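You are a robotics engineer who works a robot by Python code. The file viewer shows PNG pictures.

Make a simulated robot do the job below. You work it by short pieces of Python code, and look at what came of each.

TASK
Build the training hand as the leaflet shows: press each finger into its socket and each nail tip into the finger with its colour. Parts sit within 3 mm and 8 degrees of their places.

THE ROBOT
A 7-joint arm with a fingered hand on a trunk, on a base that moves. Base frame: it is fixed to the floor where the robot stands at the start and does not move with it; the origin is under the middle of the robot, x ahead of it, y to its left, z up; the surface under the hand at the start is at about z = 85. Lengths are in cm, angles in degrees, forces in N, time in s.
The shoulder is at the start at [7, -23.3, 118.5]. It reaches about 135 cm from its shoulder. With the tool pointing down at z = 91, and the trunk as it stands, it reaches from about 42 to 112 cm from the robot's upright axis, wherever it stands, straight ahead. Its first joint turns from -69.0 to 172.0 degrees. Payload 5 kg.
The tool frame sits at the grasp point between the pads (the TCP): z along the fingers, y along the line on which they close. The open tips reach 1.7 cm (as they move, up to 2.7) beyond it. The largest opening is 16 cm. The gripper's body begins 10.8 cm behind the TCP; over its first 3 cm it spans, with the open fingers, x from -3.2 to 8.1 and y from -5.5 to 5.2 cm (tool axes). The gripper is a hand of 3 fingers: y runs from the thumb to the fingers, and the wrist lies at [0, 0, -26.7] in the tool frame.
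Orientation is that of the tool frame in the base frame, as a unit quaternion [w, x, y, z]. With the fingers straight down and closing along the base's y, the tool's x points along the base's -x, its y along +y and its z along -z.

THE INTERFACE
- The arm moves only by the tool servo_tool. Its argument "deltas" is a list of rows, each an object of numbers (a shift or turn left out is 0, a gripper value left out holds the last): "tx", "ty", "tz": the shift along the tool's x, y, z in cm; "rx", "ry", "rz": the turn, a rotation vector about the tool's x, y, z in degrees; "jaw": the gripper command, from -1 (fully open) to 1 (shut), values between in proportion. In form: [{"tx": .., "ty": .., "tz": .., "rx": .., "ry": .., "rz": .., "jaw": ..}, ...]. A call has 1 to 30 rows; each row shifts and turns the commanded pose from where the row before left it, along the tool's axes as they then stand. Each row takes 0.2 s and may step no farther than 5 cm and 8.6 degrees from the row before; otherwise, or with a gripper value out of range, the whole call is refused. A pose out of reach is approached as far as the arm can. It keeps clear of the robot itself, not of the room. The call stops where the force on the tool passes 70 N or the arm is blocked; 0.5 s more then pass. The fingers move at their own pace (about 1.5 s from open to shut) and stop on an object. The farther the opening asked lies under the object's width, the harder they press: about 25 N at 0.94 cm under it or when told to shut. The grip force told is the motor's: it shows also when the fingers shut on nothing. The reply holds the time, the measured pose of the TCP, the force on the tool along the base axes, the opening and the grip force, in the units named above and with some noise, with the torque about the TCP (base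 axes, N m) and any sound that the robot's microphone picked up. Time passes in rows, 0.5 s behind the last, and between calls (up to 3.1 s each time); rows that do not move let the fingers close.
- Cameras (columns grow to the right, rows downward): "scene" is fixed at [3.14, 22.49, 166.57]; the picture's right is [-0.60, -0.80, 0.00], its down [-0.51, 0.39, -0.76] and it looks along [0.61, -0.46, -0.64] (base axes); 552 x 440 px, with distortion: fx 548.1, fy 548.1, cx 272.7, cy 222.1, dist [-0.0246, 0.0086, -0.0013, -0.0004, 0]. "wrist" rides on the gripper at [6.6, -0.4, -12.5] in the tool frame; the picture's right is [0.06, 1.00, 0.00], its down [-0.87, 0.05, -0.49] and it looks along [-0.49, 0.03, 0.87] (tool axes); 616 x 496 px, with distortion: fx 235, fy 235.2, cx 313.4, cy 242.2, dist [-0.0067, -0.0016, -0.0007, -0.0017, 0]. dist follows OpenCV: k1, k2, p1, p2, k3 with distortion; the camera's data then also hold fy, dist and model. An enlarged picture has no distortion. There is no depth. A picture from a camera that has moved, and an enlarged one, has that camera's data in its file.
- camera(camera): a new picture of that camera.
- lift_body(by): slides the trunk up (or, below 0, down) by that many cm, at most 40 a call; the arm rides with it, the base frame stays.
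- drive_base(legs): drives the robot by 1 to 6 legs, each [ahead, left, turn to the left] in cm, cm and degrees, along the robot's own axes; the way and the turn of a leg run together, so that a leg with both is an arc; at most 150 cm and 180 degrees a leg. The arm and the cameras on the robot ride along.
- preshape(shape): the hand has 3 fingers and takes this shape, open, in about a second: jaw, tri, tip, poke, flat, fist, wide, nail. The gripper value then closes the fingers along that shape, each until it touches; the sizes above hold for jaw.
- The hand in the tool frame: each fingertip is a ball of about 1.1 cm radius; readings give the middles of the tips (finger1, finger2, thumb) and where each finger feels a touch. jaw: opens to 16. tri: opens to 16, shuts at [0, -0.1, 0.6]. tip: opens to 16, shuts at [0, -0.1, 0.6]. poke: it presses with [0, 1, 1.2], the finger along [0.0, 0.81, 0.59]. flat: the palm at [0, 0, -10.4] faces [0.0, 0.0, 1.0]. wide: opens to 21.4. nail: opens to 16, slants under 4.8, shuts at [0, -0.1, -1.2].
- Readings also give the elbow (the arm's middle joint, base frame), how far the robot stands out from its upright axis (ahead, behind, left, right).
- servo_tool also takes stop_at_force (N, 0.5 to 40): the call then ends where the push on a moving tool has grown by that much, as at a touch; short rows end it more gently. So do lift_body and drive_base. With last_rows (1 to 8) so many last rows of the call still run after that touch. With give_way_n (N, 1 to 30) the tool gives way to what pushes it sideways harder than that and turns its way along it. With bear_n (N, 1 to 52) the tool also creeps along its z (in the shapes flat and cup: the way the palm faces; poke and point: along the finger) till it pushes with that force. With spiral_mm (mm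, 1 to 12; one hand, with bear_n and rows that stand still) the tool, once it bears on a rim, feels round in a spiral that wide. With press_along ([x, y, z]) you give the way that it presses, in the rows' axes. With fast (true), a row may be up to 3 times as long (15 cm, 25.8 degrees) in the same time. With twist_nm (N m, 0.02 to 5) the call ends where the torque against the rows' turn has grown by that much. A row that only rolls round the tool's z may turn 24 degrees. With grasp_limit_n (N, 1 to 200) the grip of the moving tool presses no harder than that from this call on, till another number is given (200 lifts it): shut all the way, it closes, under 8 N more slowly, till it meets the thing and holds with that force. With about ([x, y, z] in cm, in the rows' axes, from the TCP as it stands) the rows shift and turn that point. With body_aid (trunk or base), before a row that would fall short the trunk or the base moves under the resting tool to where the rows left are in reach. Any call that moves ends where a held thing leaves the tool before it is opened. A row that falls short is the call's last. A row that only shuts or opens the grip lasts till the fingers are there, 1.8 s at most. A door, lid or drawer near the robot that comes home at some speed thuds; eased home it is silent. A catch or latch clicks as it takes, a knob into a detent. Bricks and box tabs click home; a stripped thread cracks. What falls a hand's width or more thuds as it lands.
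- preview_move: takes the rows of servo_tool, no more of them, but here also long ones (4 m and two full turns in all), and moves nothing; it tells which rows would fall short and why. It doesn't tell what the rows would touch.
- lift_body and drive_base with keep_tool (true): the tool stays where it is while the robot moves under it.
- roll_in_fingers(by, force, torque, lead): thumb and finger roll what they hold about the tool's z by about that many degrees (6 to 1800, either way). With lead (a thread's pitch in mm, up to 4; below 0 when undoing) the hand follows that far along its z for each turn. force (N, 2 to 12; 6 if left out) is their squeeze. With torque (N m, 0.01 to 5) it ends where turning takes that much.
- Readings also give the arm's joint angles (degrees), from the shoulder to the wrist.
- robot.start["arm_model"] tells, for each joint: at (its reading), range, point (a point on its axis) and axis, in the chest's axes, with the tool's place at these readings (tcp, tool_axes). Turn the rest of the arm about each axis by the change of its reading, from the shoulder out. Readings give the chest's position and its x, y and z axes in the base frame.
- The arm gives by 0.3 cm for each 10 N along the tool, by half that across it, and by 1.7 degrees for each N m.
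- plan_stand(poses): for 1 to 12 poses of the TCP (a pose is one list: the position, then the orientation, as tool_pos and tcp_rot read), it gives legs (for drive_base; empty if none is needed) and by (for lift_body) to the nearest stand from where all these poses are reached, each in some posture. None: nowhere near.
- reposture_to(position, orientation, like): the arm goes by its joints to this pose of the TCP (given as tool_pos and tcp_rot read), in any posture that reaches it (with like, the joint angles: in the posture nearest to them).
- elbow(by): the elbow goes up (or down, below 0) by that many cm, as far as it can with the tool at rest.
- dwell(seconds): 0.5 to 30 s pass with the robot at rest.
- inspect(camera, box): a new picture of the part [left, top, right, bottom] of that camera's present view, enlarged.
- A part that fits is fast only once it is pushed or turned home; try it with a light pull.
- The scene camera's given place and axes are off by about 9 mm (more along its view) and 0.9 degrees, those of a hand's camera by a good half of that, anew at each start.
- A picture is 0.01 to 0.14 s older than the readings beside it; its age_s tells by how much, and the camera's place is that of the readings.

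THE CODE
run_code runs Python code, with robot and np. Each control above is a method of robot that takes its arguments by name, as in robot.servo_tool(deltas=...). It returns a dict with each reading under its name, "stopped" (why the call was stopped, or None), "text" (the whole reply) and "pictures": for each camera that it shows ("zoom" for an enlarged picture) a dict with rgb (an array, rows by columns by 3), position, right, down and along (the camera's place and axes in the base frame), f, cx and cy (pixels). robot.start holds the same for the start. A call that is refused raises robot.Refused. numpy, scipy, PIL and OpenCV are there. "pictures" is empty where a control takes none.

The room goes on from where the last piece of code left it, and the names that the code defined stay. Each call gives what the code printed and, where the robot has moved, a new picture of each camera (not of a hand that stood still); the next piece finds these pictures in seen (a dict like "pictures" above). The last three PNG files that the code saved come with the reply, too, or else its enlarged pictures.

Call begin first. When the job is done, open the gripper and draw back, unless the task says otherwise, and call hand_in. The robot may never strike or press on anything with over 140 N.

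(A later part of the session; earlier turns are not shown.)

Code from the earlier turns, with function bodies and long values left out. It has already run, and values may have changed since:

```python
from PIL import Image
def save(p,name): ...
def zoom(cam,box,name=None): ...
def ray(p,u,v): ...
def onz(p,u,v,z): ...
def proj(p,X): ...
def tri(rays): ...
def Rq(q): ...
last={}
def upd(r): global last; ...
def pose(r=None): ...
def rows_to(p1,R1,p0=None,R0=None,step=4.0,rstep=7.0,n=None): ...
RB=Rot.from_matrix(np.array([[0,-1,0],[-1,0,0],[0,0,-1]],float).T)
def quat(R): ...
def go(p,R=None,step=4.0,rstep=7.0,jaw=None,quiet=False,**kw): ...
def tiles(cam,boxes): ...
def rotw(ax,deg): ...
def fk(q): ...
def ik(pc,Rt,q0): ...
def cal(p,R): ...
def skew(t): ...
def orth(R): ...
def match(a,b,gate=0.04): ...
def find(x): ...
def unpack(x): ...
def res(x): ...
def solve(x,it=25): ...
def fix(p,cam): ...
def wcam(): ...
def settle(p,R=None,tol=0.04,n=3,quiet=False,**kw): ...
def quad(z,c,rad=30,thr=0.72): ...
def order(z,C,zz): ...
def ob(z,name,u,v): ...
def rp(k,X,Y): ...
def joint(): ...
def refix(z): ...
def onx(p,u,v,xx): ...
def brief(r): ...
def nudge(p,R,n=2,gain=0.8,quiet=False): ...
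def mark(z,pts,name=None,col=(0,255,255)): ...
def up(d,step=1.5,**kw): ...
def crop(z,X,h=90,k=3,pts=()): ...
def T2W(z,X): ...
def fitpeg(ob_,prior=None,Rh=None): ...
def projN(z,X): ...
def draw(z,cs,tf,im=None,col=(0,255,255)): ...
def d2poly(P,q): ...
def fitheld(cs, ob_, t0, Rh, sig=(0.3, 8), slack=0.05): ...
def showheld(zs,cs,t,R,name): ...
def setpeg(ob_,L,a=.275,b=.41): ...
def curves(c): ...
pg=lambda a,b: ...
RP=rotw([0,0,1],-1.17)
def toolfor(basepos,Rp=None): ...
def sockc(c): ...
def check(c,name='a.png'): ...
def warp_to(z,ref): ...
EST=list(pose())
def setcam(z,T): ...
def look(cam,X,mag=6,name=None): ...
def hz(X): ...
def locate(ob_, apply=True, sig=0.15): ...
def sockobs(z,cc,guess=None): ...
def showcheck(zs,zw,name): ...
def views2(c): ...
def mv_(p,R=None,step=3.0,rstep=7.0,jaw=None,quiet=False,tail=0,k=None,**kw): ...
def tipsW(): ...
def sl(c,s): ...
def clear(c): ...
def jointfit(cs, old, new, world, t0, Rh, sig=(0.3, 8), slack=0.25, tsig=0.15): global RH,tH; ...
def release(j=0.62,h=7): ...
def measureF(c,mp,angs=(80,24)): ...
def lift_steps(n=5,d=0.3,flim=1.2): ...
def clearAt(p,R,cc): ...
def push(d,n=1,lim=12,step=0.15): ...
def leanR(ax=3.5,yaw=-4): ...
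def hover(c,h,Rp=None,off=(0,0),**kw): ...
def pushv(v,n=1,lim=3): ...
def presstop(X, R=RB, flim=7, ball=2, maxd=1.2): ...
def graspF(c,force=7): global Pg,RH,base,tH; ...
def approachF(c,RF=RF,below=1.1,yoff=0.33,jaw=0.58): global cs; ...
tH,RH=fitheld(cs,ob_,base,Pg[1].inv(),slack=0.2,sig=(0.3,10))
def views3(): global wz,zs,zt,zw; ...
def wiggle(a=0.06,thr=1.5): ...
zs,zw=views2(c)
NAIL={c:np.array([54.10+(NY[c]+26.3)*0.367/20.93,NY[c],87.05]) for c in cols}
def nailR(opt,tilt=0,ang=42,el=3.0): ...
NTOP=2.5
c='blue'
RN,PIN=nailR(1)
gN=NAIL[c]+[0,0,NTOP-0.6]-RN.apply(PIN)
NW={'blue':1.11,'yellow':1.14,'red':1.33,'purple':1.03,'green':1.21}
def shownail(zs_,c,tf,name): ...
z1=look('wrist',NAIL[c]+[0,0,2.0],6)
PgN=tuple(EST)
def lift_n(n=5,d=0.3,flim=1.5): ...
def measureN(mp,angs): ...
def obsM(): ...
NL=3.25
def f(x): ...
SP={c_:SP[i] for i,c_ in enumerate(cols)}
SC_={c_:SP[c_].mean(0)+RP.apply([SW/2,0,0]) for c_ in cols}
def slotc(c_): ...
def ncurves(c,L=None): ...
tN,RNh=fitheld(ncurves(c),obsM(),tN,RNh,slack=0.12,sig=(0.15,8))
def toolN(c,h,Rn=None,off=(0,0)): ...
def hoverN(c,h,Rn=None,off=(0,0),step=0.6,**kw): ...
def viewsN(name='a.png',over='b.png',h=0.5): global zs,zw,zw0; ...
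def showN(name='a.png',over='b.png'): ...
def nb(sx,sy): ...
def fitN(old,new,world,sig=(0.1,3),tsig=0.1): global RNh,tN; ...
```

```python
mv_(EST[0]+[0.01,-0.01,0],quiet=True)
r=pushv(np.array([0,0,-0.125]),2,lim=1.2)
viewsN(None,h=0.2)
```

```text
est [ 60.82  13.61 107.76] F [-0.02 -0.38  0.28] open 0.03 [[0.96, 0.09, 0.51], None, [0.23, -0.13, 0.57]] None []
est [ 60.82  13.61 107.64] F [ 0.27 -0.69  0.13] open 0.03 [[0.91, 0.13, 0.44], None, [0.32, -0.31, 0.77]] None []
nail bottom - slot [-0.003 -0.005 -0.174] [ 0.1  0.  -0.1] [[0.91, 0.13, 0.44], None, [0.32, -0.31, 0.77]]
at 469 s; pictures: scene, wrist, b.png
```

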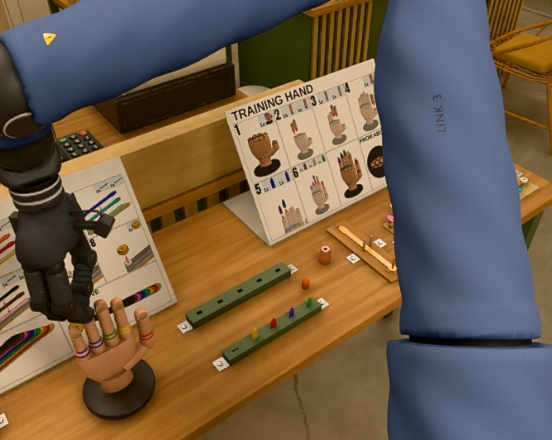

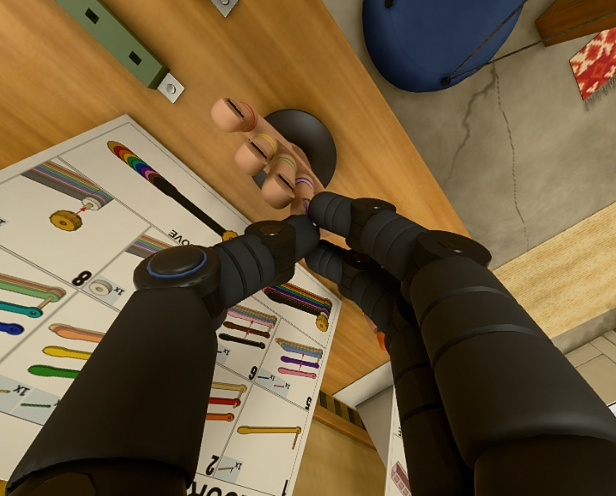

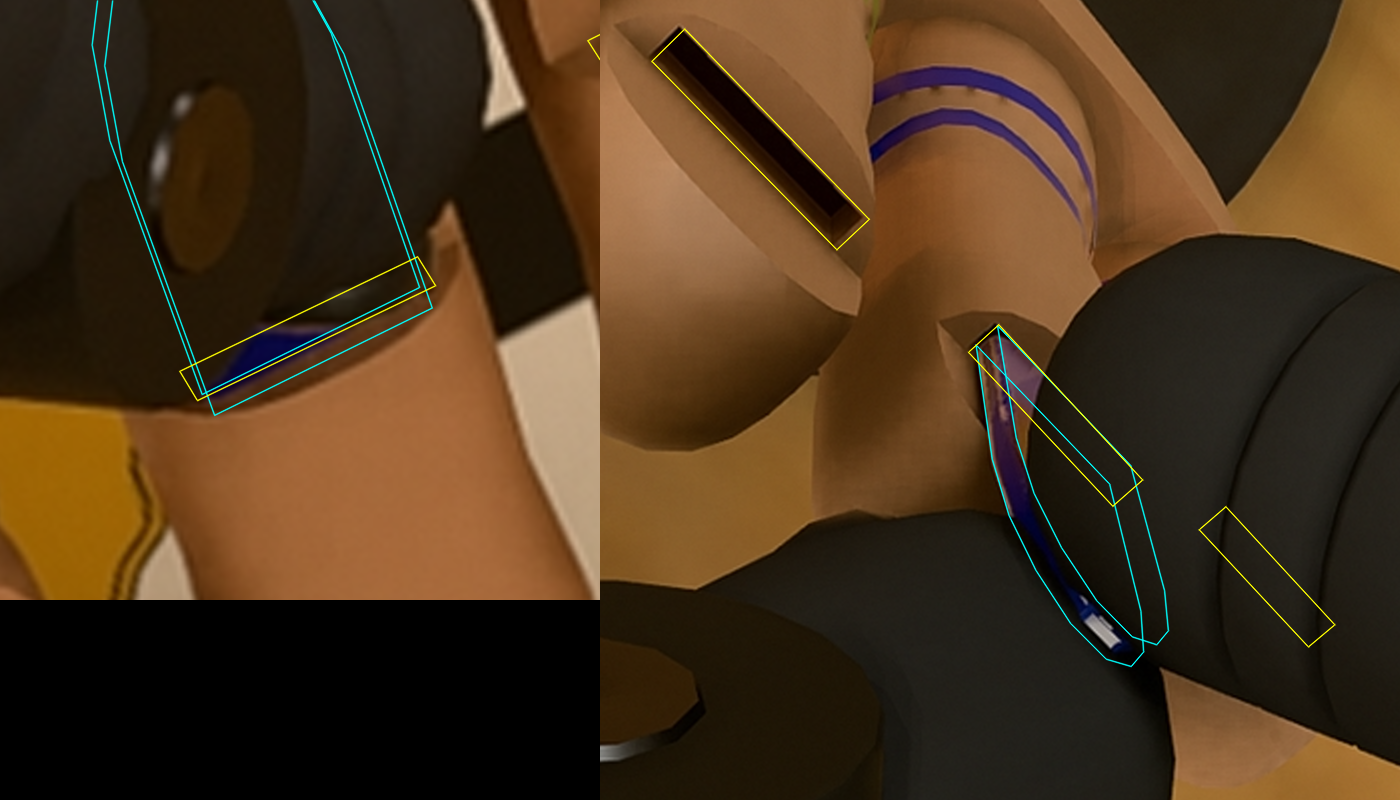

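```python
r=pushv(np.array([0,0,-0.1]),1,lim=1.5)
viewsN(None,'b.png',h=0.2)
r=upd(robot.servo_tool(deltas=[{'jaw':0.88},{'tx':0},{'tx':0}]));print(r['opening'],r.get('touch'),r['fingertips'],r['mean force'],[l for l in r['text'].split('\n') if 'heard' in l])
viewsN('a.png','c.png',h=0.2)
```

```text
est [ 60.82  13.61 107.54] F [ 0.65 -1.73  1.24] open 0.03 [[0.93, 0.05, 0.49], None, [0.27, -0.42, 0.99]] None []
nail bottom - slot [-0.002 -0.009 -0.274] [-0.   0.  -0.1] [[0.93, 0.05, 0.49], None, [0.27, -0.42, 0.99]]
1.04 None [[1.48, 1.52, 0.57], [-1.45, 1.55, 0.58], [-0.08, -1.61, 0.44]] [0.2, -0.31, 0.19] []
nail bottom - slot [-0.002 -0.009 -0.274] [-0.   0.  -0.1] None
at 472 s; pictures: scene, wrist, b.png, a.png, c.png
```

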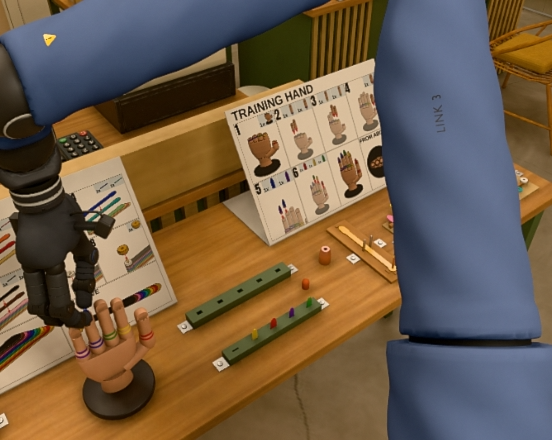

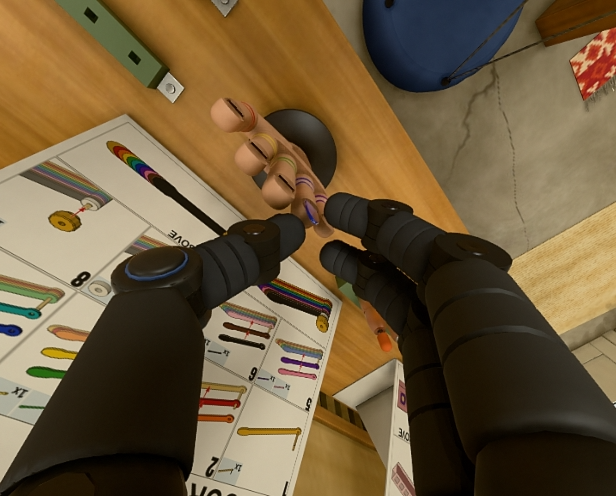

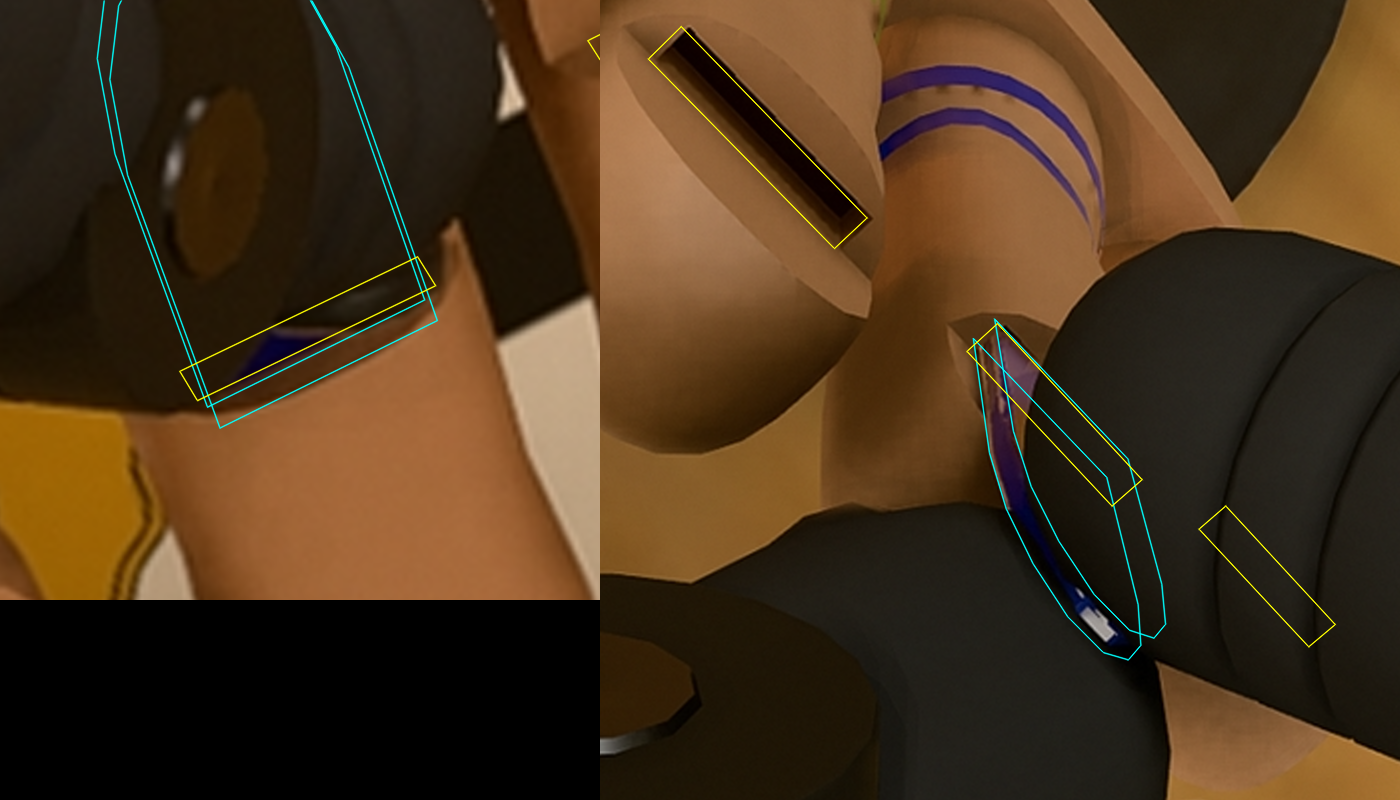

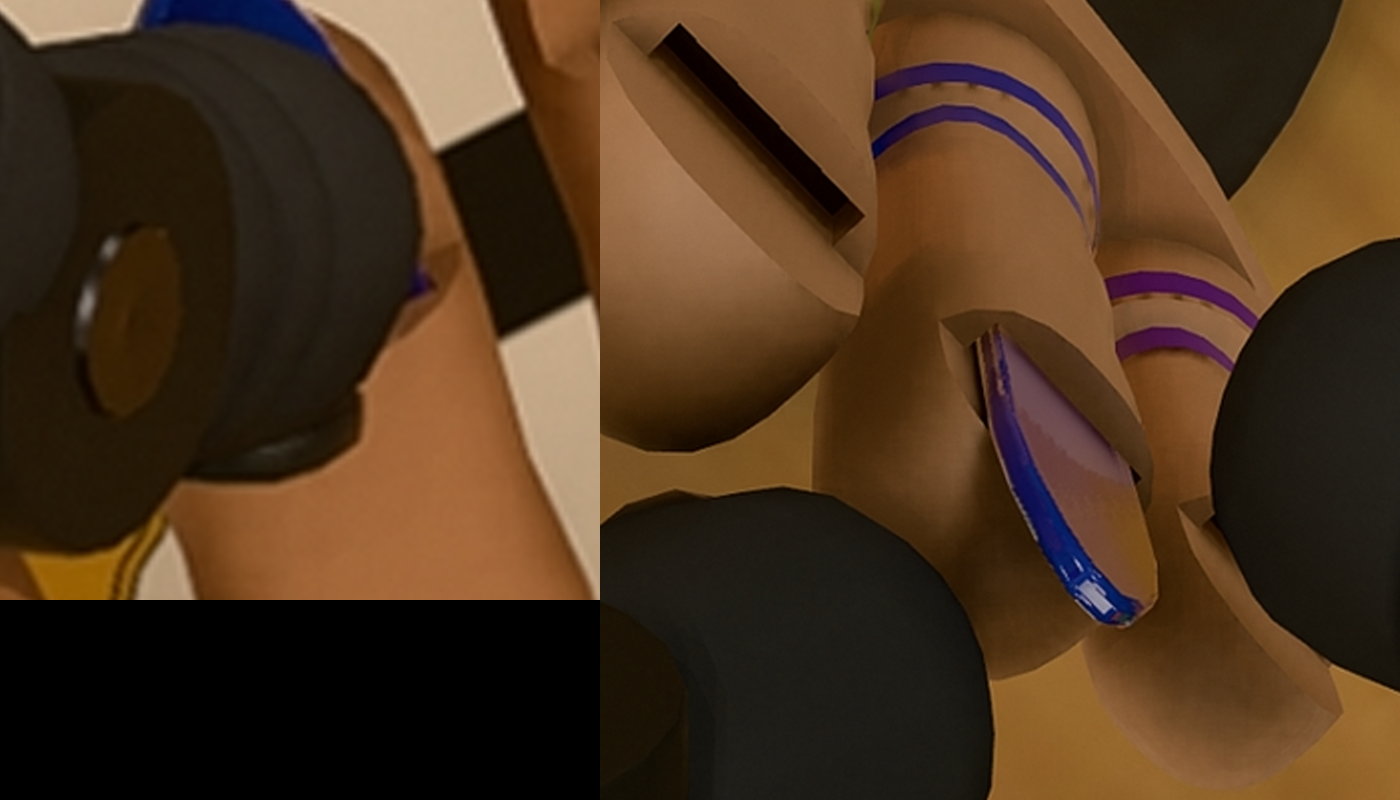

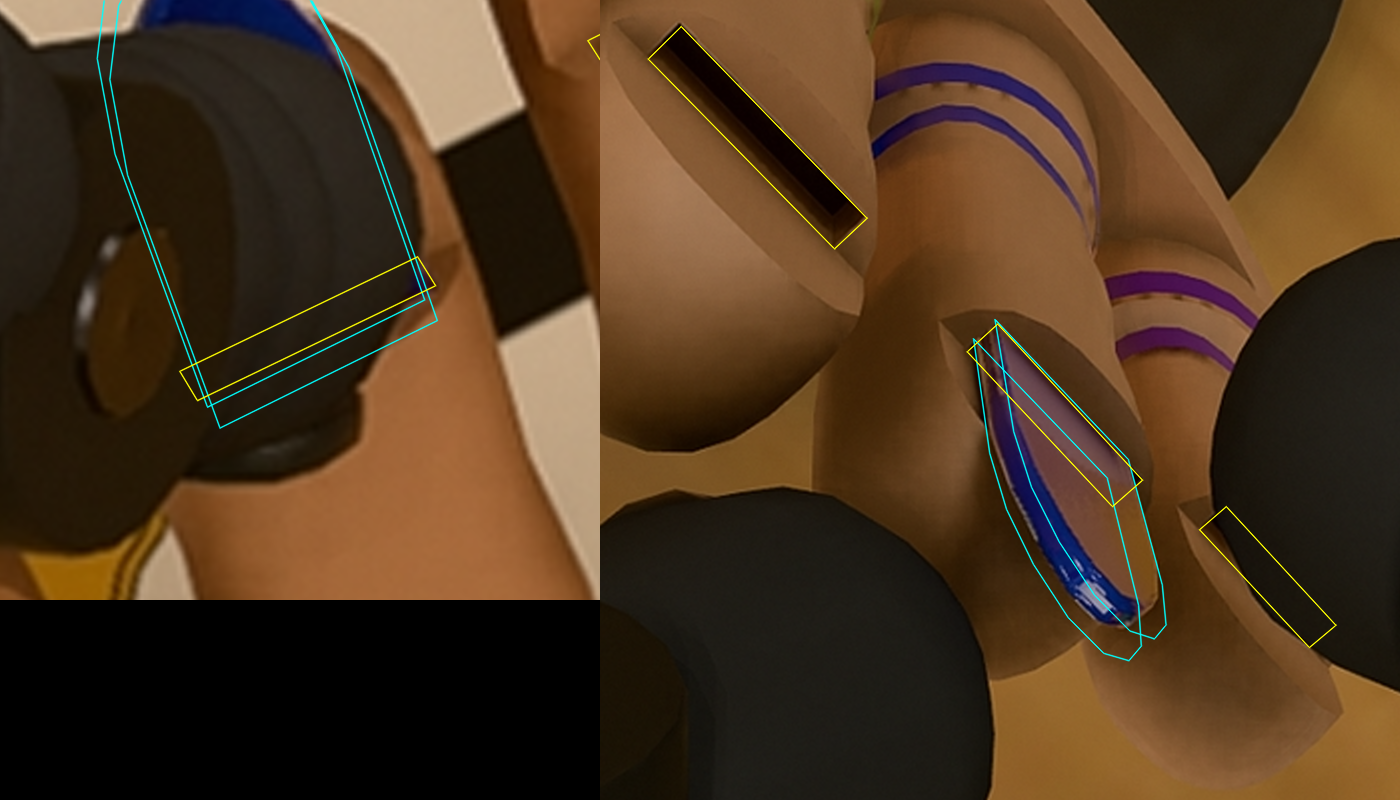

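```python
mv_(EST[0]+[0,0,4],step=0.8)
def tipfit(c,z,uv):
    o,d=ray(z,*uv);P=o+d*(SC_[c][0]-o[0])/d[0];return P-SC_[c]
def nailview(c,name,depth=0.72):
    z=look('scene',SC_[c]+[0,0,1.3],6);z=crop(z,SC_[c]+[0,0,1.3],75,4)
    im=draw(z,ncurves(c,NL-depth),lambda C:SC_[c]+[0,0,NL-depth]+RP.apply(C))
    Image.fromarray(np.hstack([z['rgb'],im])).save(name);return z
def presstop(X,R=RB,ball=2,gap=0.5):
    r=upd(robot.servo_tool(deltas=[{'jaw':1.0},{'tx':0},{'tx':0}],grasp_limit_n=10));b=np.array([[1.5,0.6,0.53],[-1.5,0.6,0.53],[0,-0.65,0.4]][ball])
    p=np.array(X)+[0,0,1.1]-R.apply(b)
    mv_(p+[0,0,2.5],R,tail=1);r=mv_(p+[0,0,gap],R,step=0.5,stop_at_force=1.5,tail=2)
    return p
mv_(EST[0]+[0,0,2],step=1,tail=2)
zn=nailview(c,'a.png')
top=SC_[c]+[0,0,NL-0.72]
p=presstop(top,RN,ball=0)
z=look('scene',top,6);zw_=look('wrist',top,5)
Image.fromarray(np.hstack([np.pad(mark(z,[top]+list(tipsW())),((0,57),(0,0),(0,0))),mark(zw_,[top]+list(tipsW()))])).save('b.png')
```

```text
t 473.3 est [ 60.846  13.633 111.504] read-est [ 0.054  0.057 -0.074] [ 0.1  0.2 -0. ] F [0.0, 0.3, 0.0] open 1.04 grip 0.2 stop None []
t 474.1 est [ 60.846  13.633 113.504] read-est [-0.016  0.037  0.086] [ 0.  -0.   0.1] F [0.1, -0.24, 0.3] open 1.04 grip 0.0 stop None []
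t 476.3 est [ 61.793  13.881 111.335] read-est [0.017 0.119 0.065] [ 0.1  0.2 -0.2] F [-0.6, 0.4, -0.1] open 0.0 grip 10.4 stop None []
t 478.1 est [ 61.784  13.806 109.353] read-est [-0.004 -0.056  0.107] [ 0.  0. -0.] F [-0.03, 0.02, -0.36] open 0.0 grip 10.0 stop None []
at 478 s; pictures: scene, wrist, a.png, b.png
```

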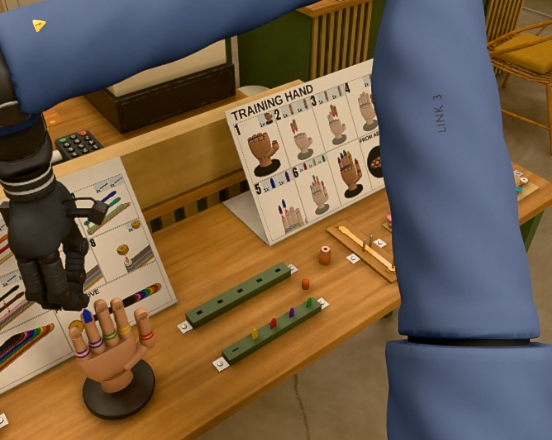

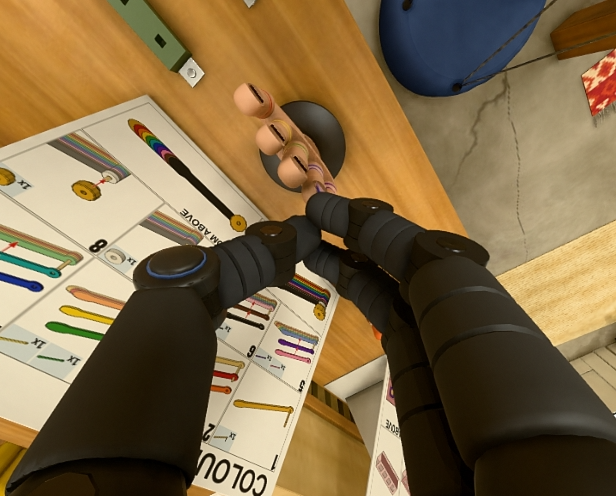

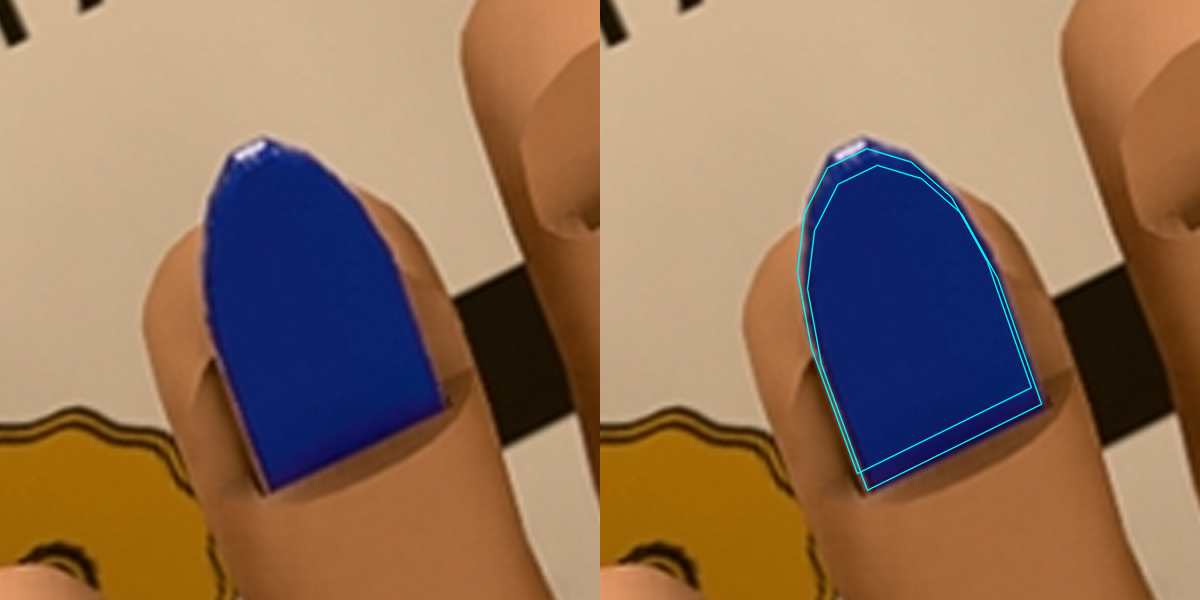

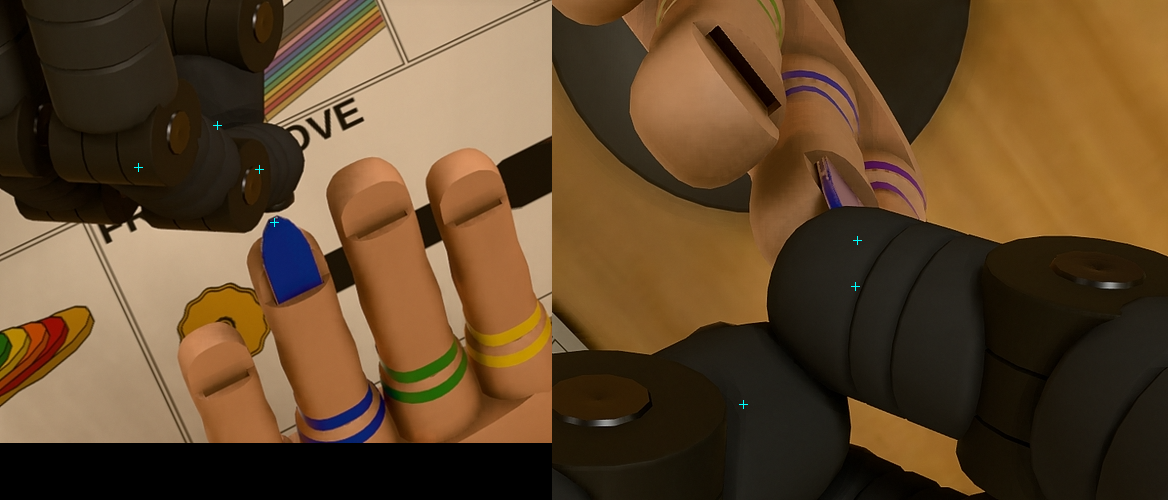

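```python
r=pushv(np.array([0,0,-0.12]),9,lim=5)
zn=nailview(c,'a.png')
```

```text
est [ 61.78  13.81 109.23] F [-0.31 -0.05 -0.21] open 0.0 None None []
est [ 61.78  13.81 109.11] F [ 0.35  0.22 -0.34] open 0.0 None None []
est [ 61.78  13.81 108.99] F [ 0.24 -0.09 -0.56] open 0.0 None None []
est [ 61.78  13.81 108.87] F [ 0.05 -0.68 -0.23] open 0.0 None None []
est [ 61.78  13.81 108.75] F [-0.13  0.05  0.06] open 0.0 None None []
est [ 61.78  13.81 108.63] F [ 0.09 -0.16  1.26] open 0.0 None None ['heard: snap']
at 483 s; pictures: scene, wrist, a.png
```

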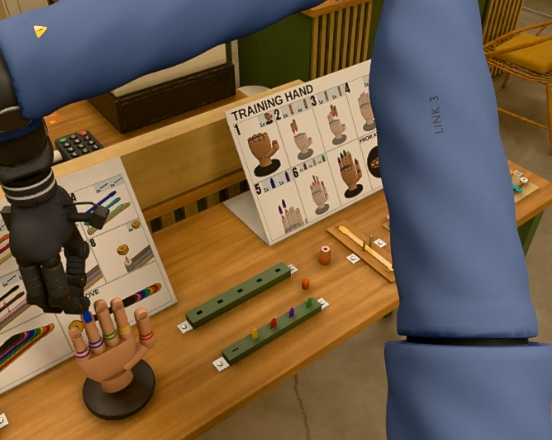

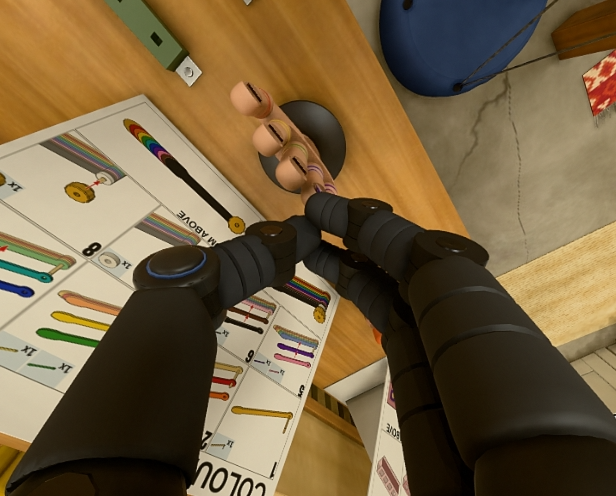

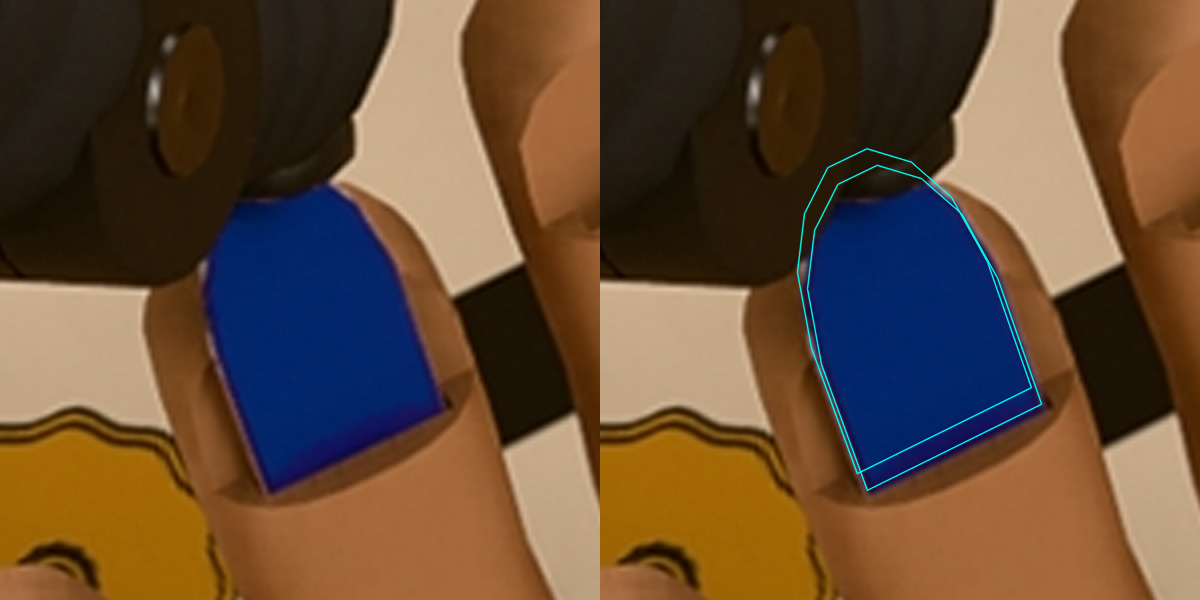

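```python
r=pushv(np.array([0,0,-0.08]),1,lim=5)
mv_(EST[0]+[0,0,5],step=1.5)
zn=nailview('blue','c.png')
c='purple';RN,PIN=nailR(1,tilt=8);PIN=np.array([0.76,-0.08,0.47])
def overN(c,below=0.48,jaw=0.94):
    global gN,z1
    gN=NAIL[c]+[0,0,NTOP-below]-RN.apply(PIN)
    mv_([57,-6,113],RN,jaw=0.8);mv_(gN+[0,0,9],RN);mv_(gN+[0,0,2.2],RN,step=1.5,jaw=jaw,tail=4);print(last['fingertips'],last['joint angles'])
    z1=look('wrist',NAIL[c]+[0,0,1.8],6);z1=crop(z1,NAIL[c]+[0,0,1.5],150,2)
    z2=look('scene',NAIL[c]+[0,0,2.5],6)
    im=draw(z1,ncurves(c,NTOP),lambda C:NAIL[c]+[0,0,NTOP]+RP.apply(C))
    Image.fromarray(np.hstack([z1['rgb'],im,np.pad(z2['rgb'],((0,157),(0,0),(0,0)))])).save('a.png')
overN(c)
```

```text
est [ 61.78  13.81 108.55] F [0.63 0.47 2.72] open 0.0 None None []
t 485.0 est [ 61.765  13.846 113.561] read-est [-0.045  0.094  0.019] [-0.1 -0.  -0.1] F [0.4, -0.6, 0.3] open 0.0 grip 10.1 stop None []
t 486.8 est [ 57.03  -6.03 112.97] read-est [ 0.03 -0.03 -0.03] [ 0.2 -0.3  0.3] F [-0.1, 0.0, 0.4] open 1.53 grip 0.0 stop None []
t 488.6 est [ 54.712 -19.555  98.644] read-est [ 0.018 -0.095  0.046] [ 0.1 -0.2  0.3] F [0.0, 0.4, -0.1] open 1.53 grip 0.1 stop None []
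t 490.4 est [ 54.737 -19.435  91.774] read-est [ 0.043  0.025 -0.024] [ 0.  -0.1  0.2] F [0.21, 0.06, 0.13] open 0.53 grip 0.1 stop None []
[[1.5, 1.29, 0.69], [-1.51, 1.25, 0.63], [-0.04, -1.52, 0.52]] [21.9, 115.6, -31.1, 126.6, -65.1, 21.4, 7.0]
at 490 s; pictures: scene, wrist, c.png, a.png
```

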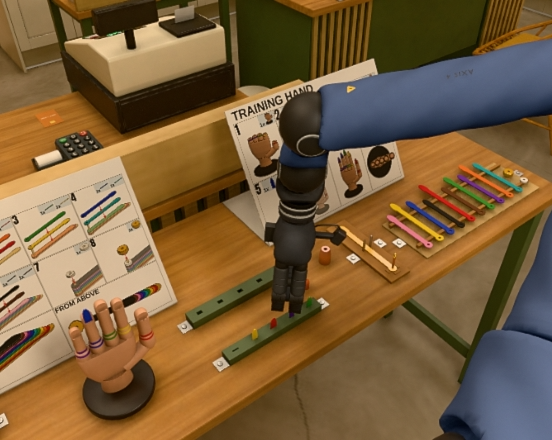

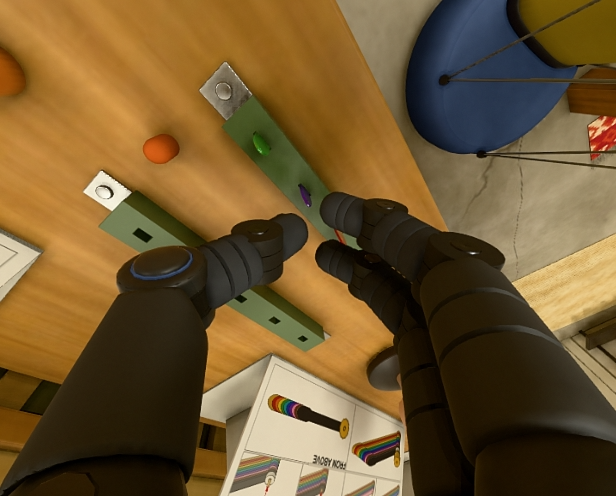

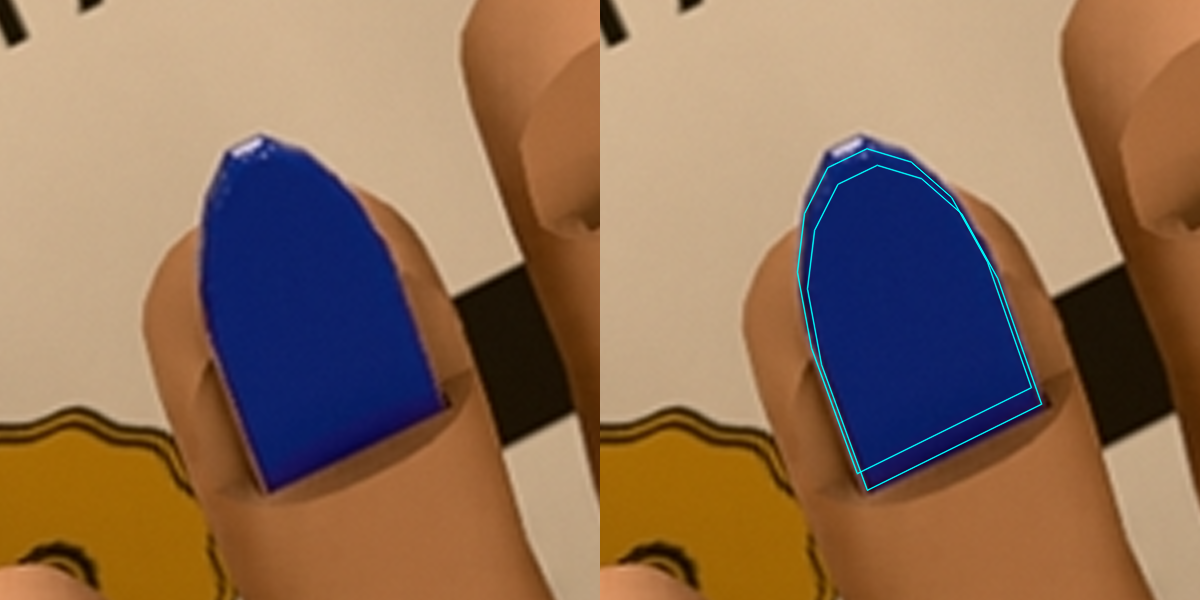

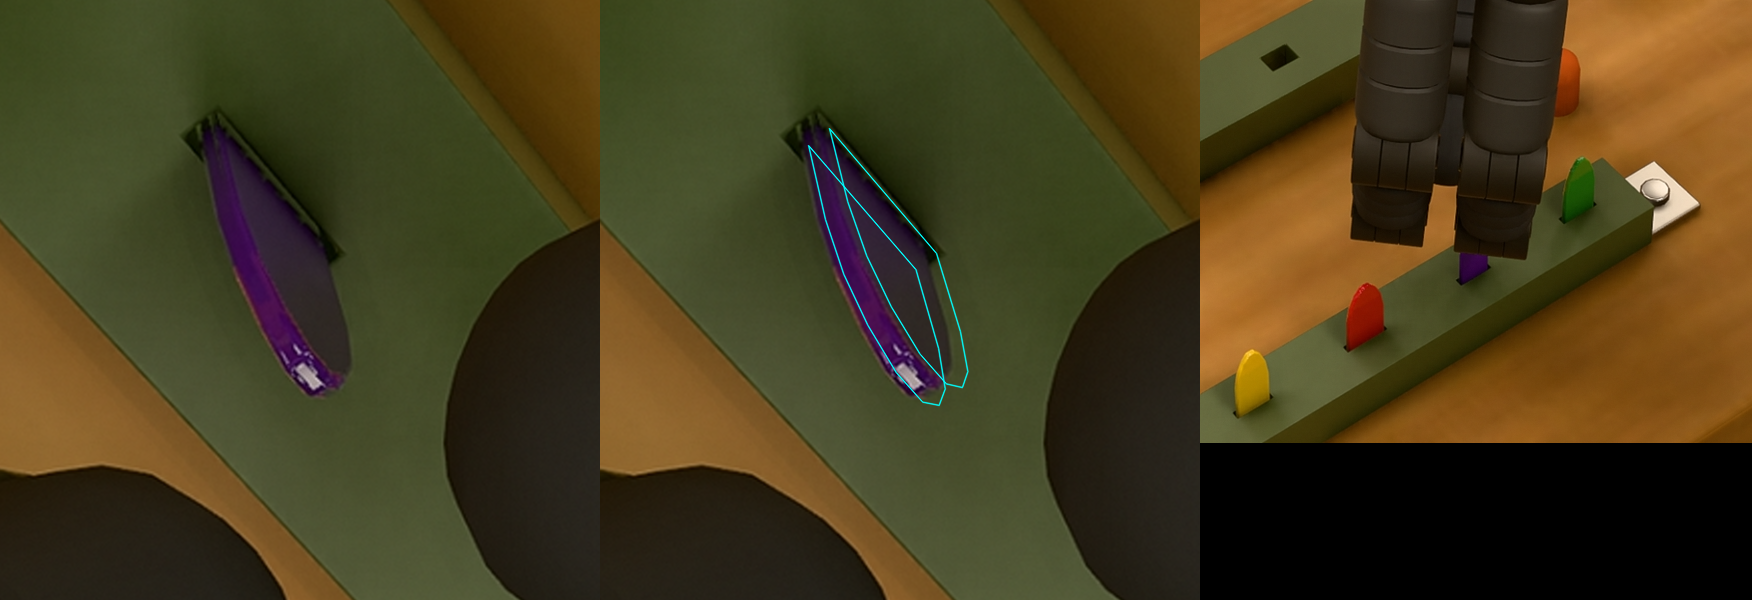

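```python
def trim(tx,ty):
    d=EST[1].apply([tx,ty,0]);d[2]=0;EST[0]=EST[0]-d
def downN():
    global z1
    mv_(gN+[0,0,1.2],RN,step=0.6,tail=1,k=0)
    mv_(gN,RN,step=0.3,tail=3,stop_at_force=1.5);print(last['fingertips'],last.get('touch'))
    z1=look('wrist',NAIL[c]+[0,0,1.8],6);z1=crop(z1,NAIL[c]+[0,0,1.5],150,2)
    im=draw(z1,ncurves(c,NTOP),lambda C:NAIL[c]+[0,0,NTOP]+RP.apply(C))
    Image.fromarray(np.hstack([z1['rgb'],im])).save('a.png')
trim(0.03,-0.1);downN()
```

```text
t 491.2 est [ 54.695 -19.46   90.798] read-est [-0.075 -0.    -0.018] [-0.  -0.   0.3] F [0.1, 0.3, -0.3] open 0.53 grip 0.1 stop None []
t 493.0 est [ 54.695 -19.46   89.598] read-est [ 0.155 -0.03   0.132] [ 0.1 -0.  -0.2] F [0.06, 0.03, 0.07] open 0.53 grip 0.1 stop None []
[[1.5, 1.29, 0.69], [-1.51, 1.25, 0.63], [-0.04, -1.52, 0.52]] None
at 493 s; pictures: scene, wrist, a.png
```

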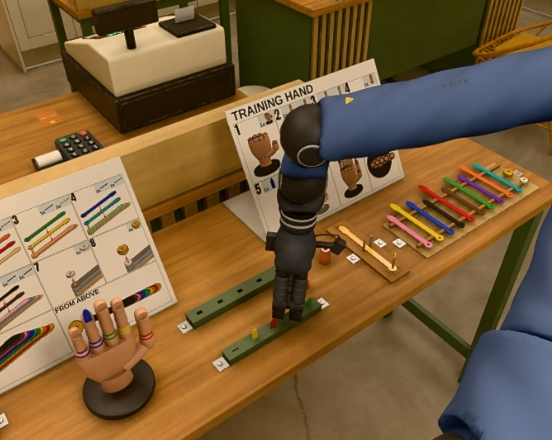

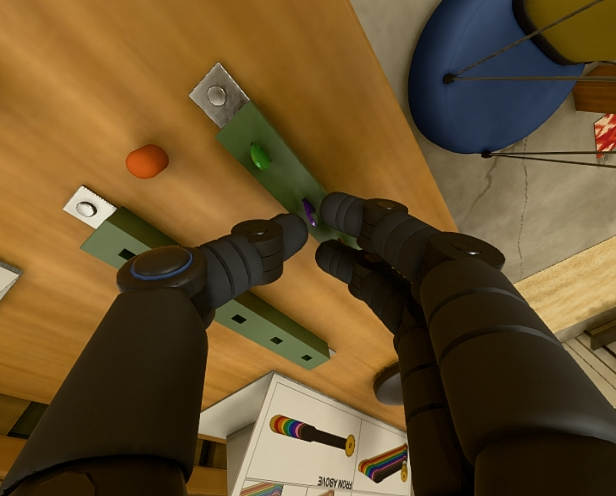

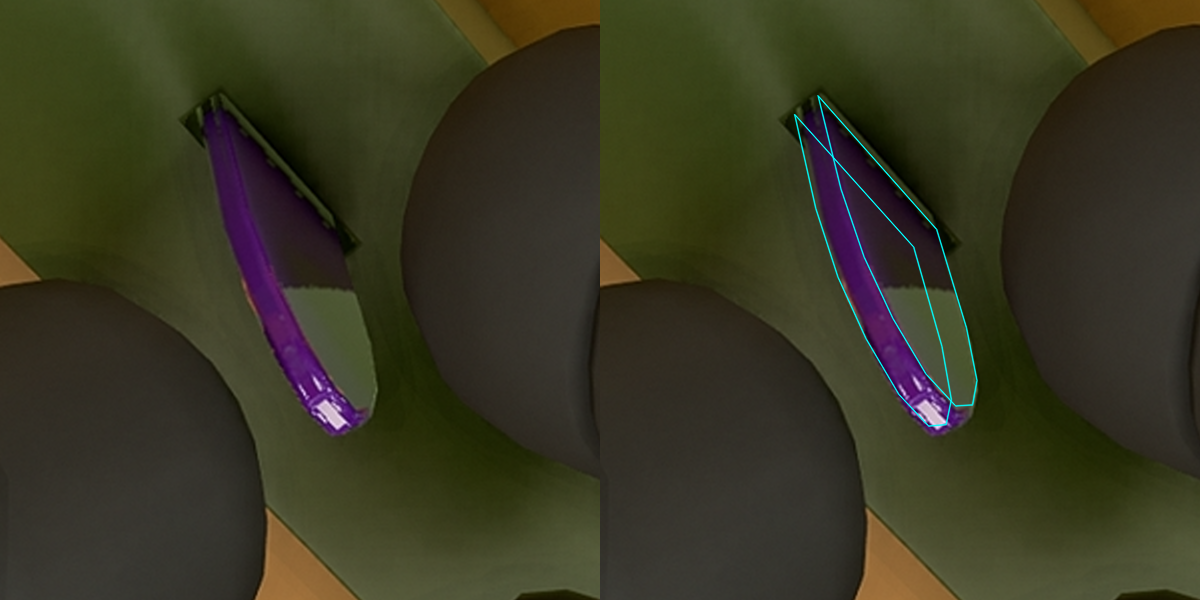

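```python
NTOP=2.6
mv_(EST[0]+[0,0,0.1],tail=1)
def pinchN():
    global tN,RNh,PgN
    r=upd(robot.servo_tool(deltas=[{'jaw':1.0}]+[{'tx':0}]*6,grasp_limit_n=5));print(r['opening'],r['finger_force'],r['fingertips'],r.get('touch'),r['mean force'])
    PgN=tuple(EST);tN=PgN[1].inv().apply(NAIL[c]+[0,0,NTOP]-PgN[0]);RNh=PgN[1].inv()*RP
    za=look('wrist',hz(PIN+[0,0,0.6]),6);za=crop(za,hz(PIN+[0,0,0.6]),150,2)
    ok=bool(r.get('touch')) and lift_n(2,0.22)
    zb=look('wrist',hz(PIN+[0,0,0.6]),6);zb=crop(zb,hz(PIN+[0,0,0.6]),150,2)
    ok=ok and lift_n(2,0.3)
    zc=look('wrist',hz(PIN+[0,0,0.6]),6);zc=crop(zc,hz(PIN+[0,0,0.6]),150,2)
    Image.fromarray(np.hstack([za['rgb'],zb['rgb'],zc['rgb']])).save('a.png');return ok
pinchN()
```

```text
t 493.5 est [ 54.695 -19.46   89.698] read-est [ 0.065 -0.09  -0.028] [ 0.1 -0.  -0.2] F [-0.3, 0.5, 0.0] open 0.53 grip 0.1 stop None []
0.01 5.1 [[1.55, 0.58, 0.54], [-1.5, 0.75, 0.47], [0.0, -0.79, 0.44]] [[0.97, 0.03, 0.53], None, [0.09, -0.1, 0.36]] [-0.25, -0.15, 0.01]
89.92 [-0.06 -0.01 -0.01] 0.01 5.0 [[0.92, -0.04, 0.51], None, [0.26, -0.09, 0.49]] None
90.14 [-0.17 -0.22  0.06] 0.01 4.6 [[0.92, 0.08, 0.63], None, [0.19, -0.12, 0.39]] None
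90.44 [0.08 0.54 0.15] 0.01 5.1 [[0.86, 0.08, 0.53], None, [0.26, -0.08, 0.49]] None
90.74 [ 0.33 -0.37 -0.18] 0.01 5.4 [[0.88, -0.04, 0.46], None, [0.29, -0.07, 0.42]] None
at 498 s; pictures: scene, wrist, a.png
```

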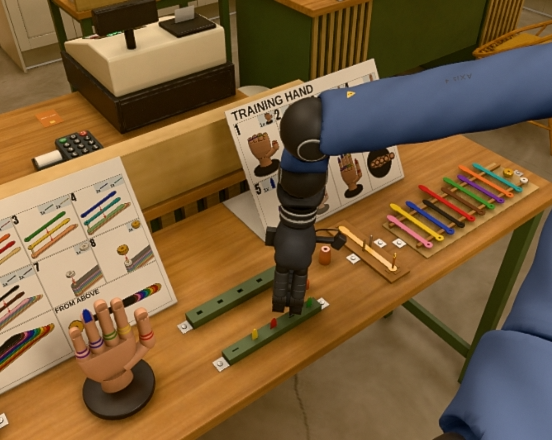

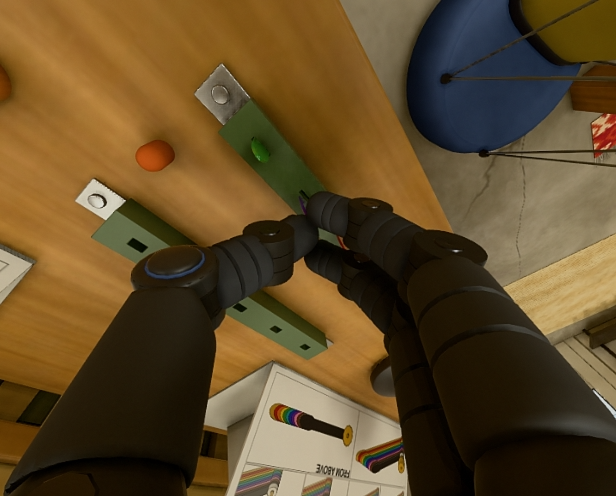

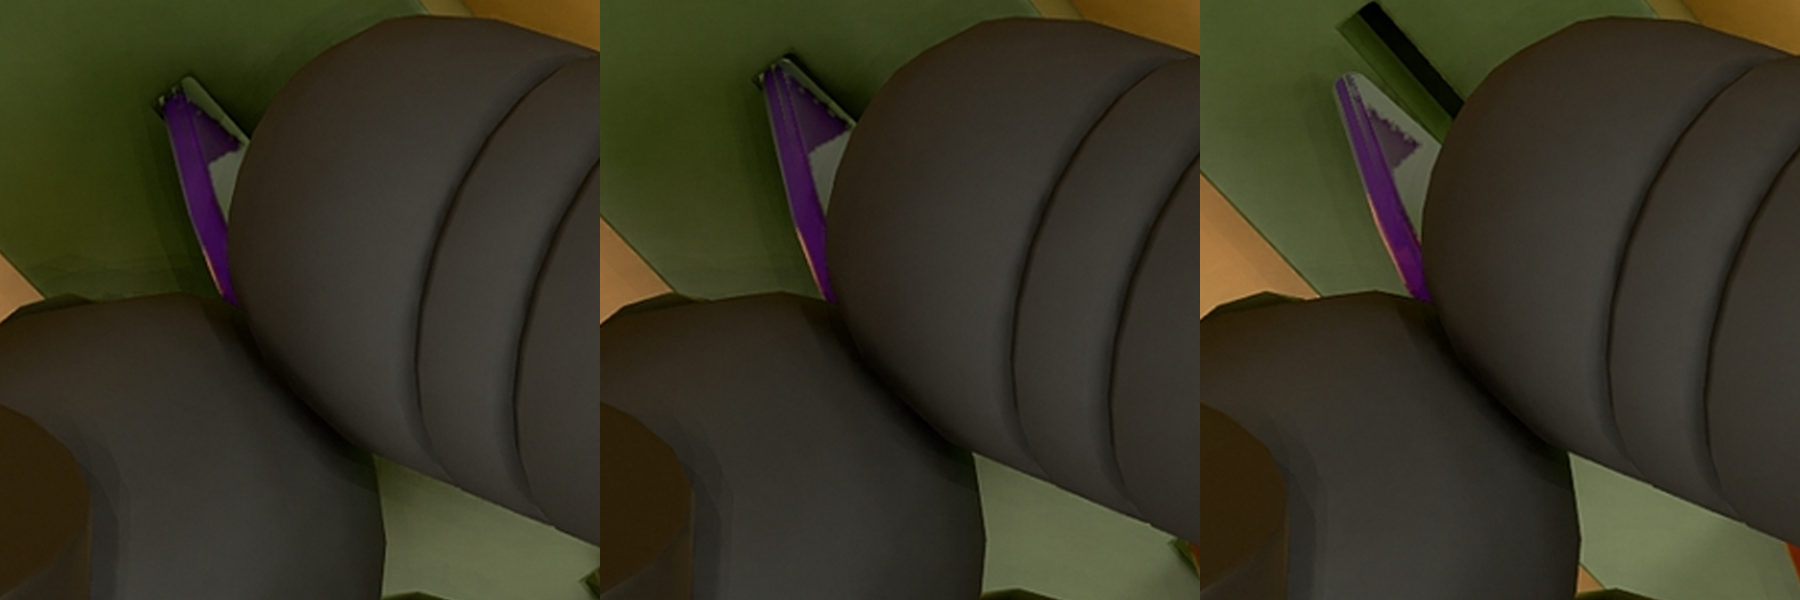

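```python
import inspect as _i
print(EST, tN, RNh.as_rotvec(degrees=True) if hasattr(RNh,'as_rotvec') else RNh, PIN)
```

```text
[array([ 54.695, -19.46 ,  90.738]), Rotation.from_matrix(array([[-0.686, -0.726, -0.049],
                            [-0.724,  0.675,  0.142],
                            [-0.07 ,  0.132, -0.989]]))] [ 0.727 -0.018 -0.006] [  72.909 -163.412  -13.405] [ 0.76 -0.08  0.47]
at 498 s; pictures: none, as the robot has not moved
```

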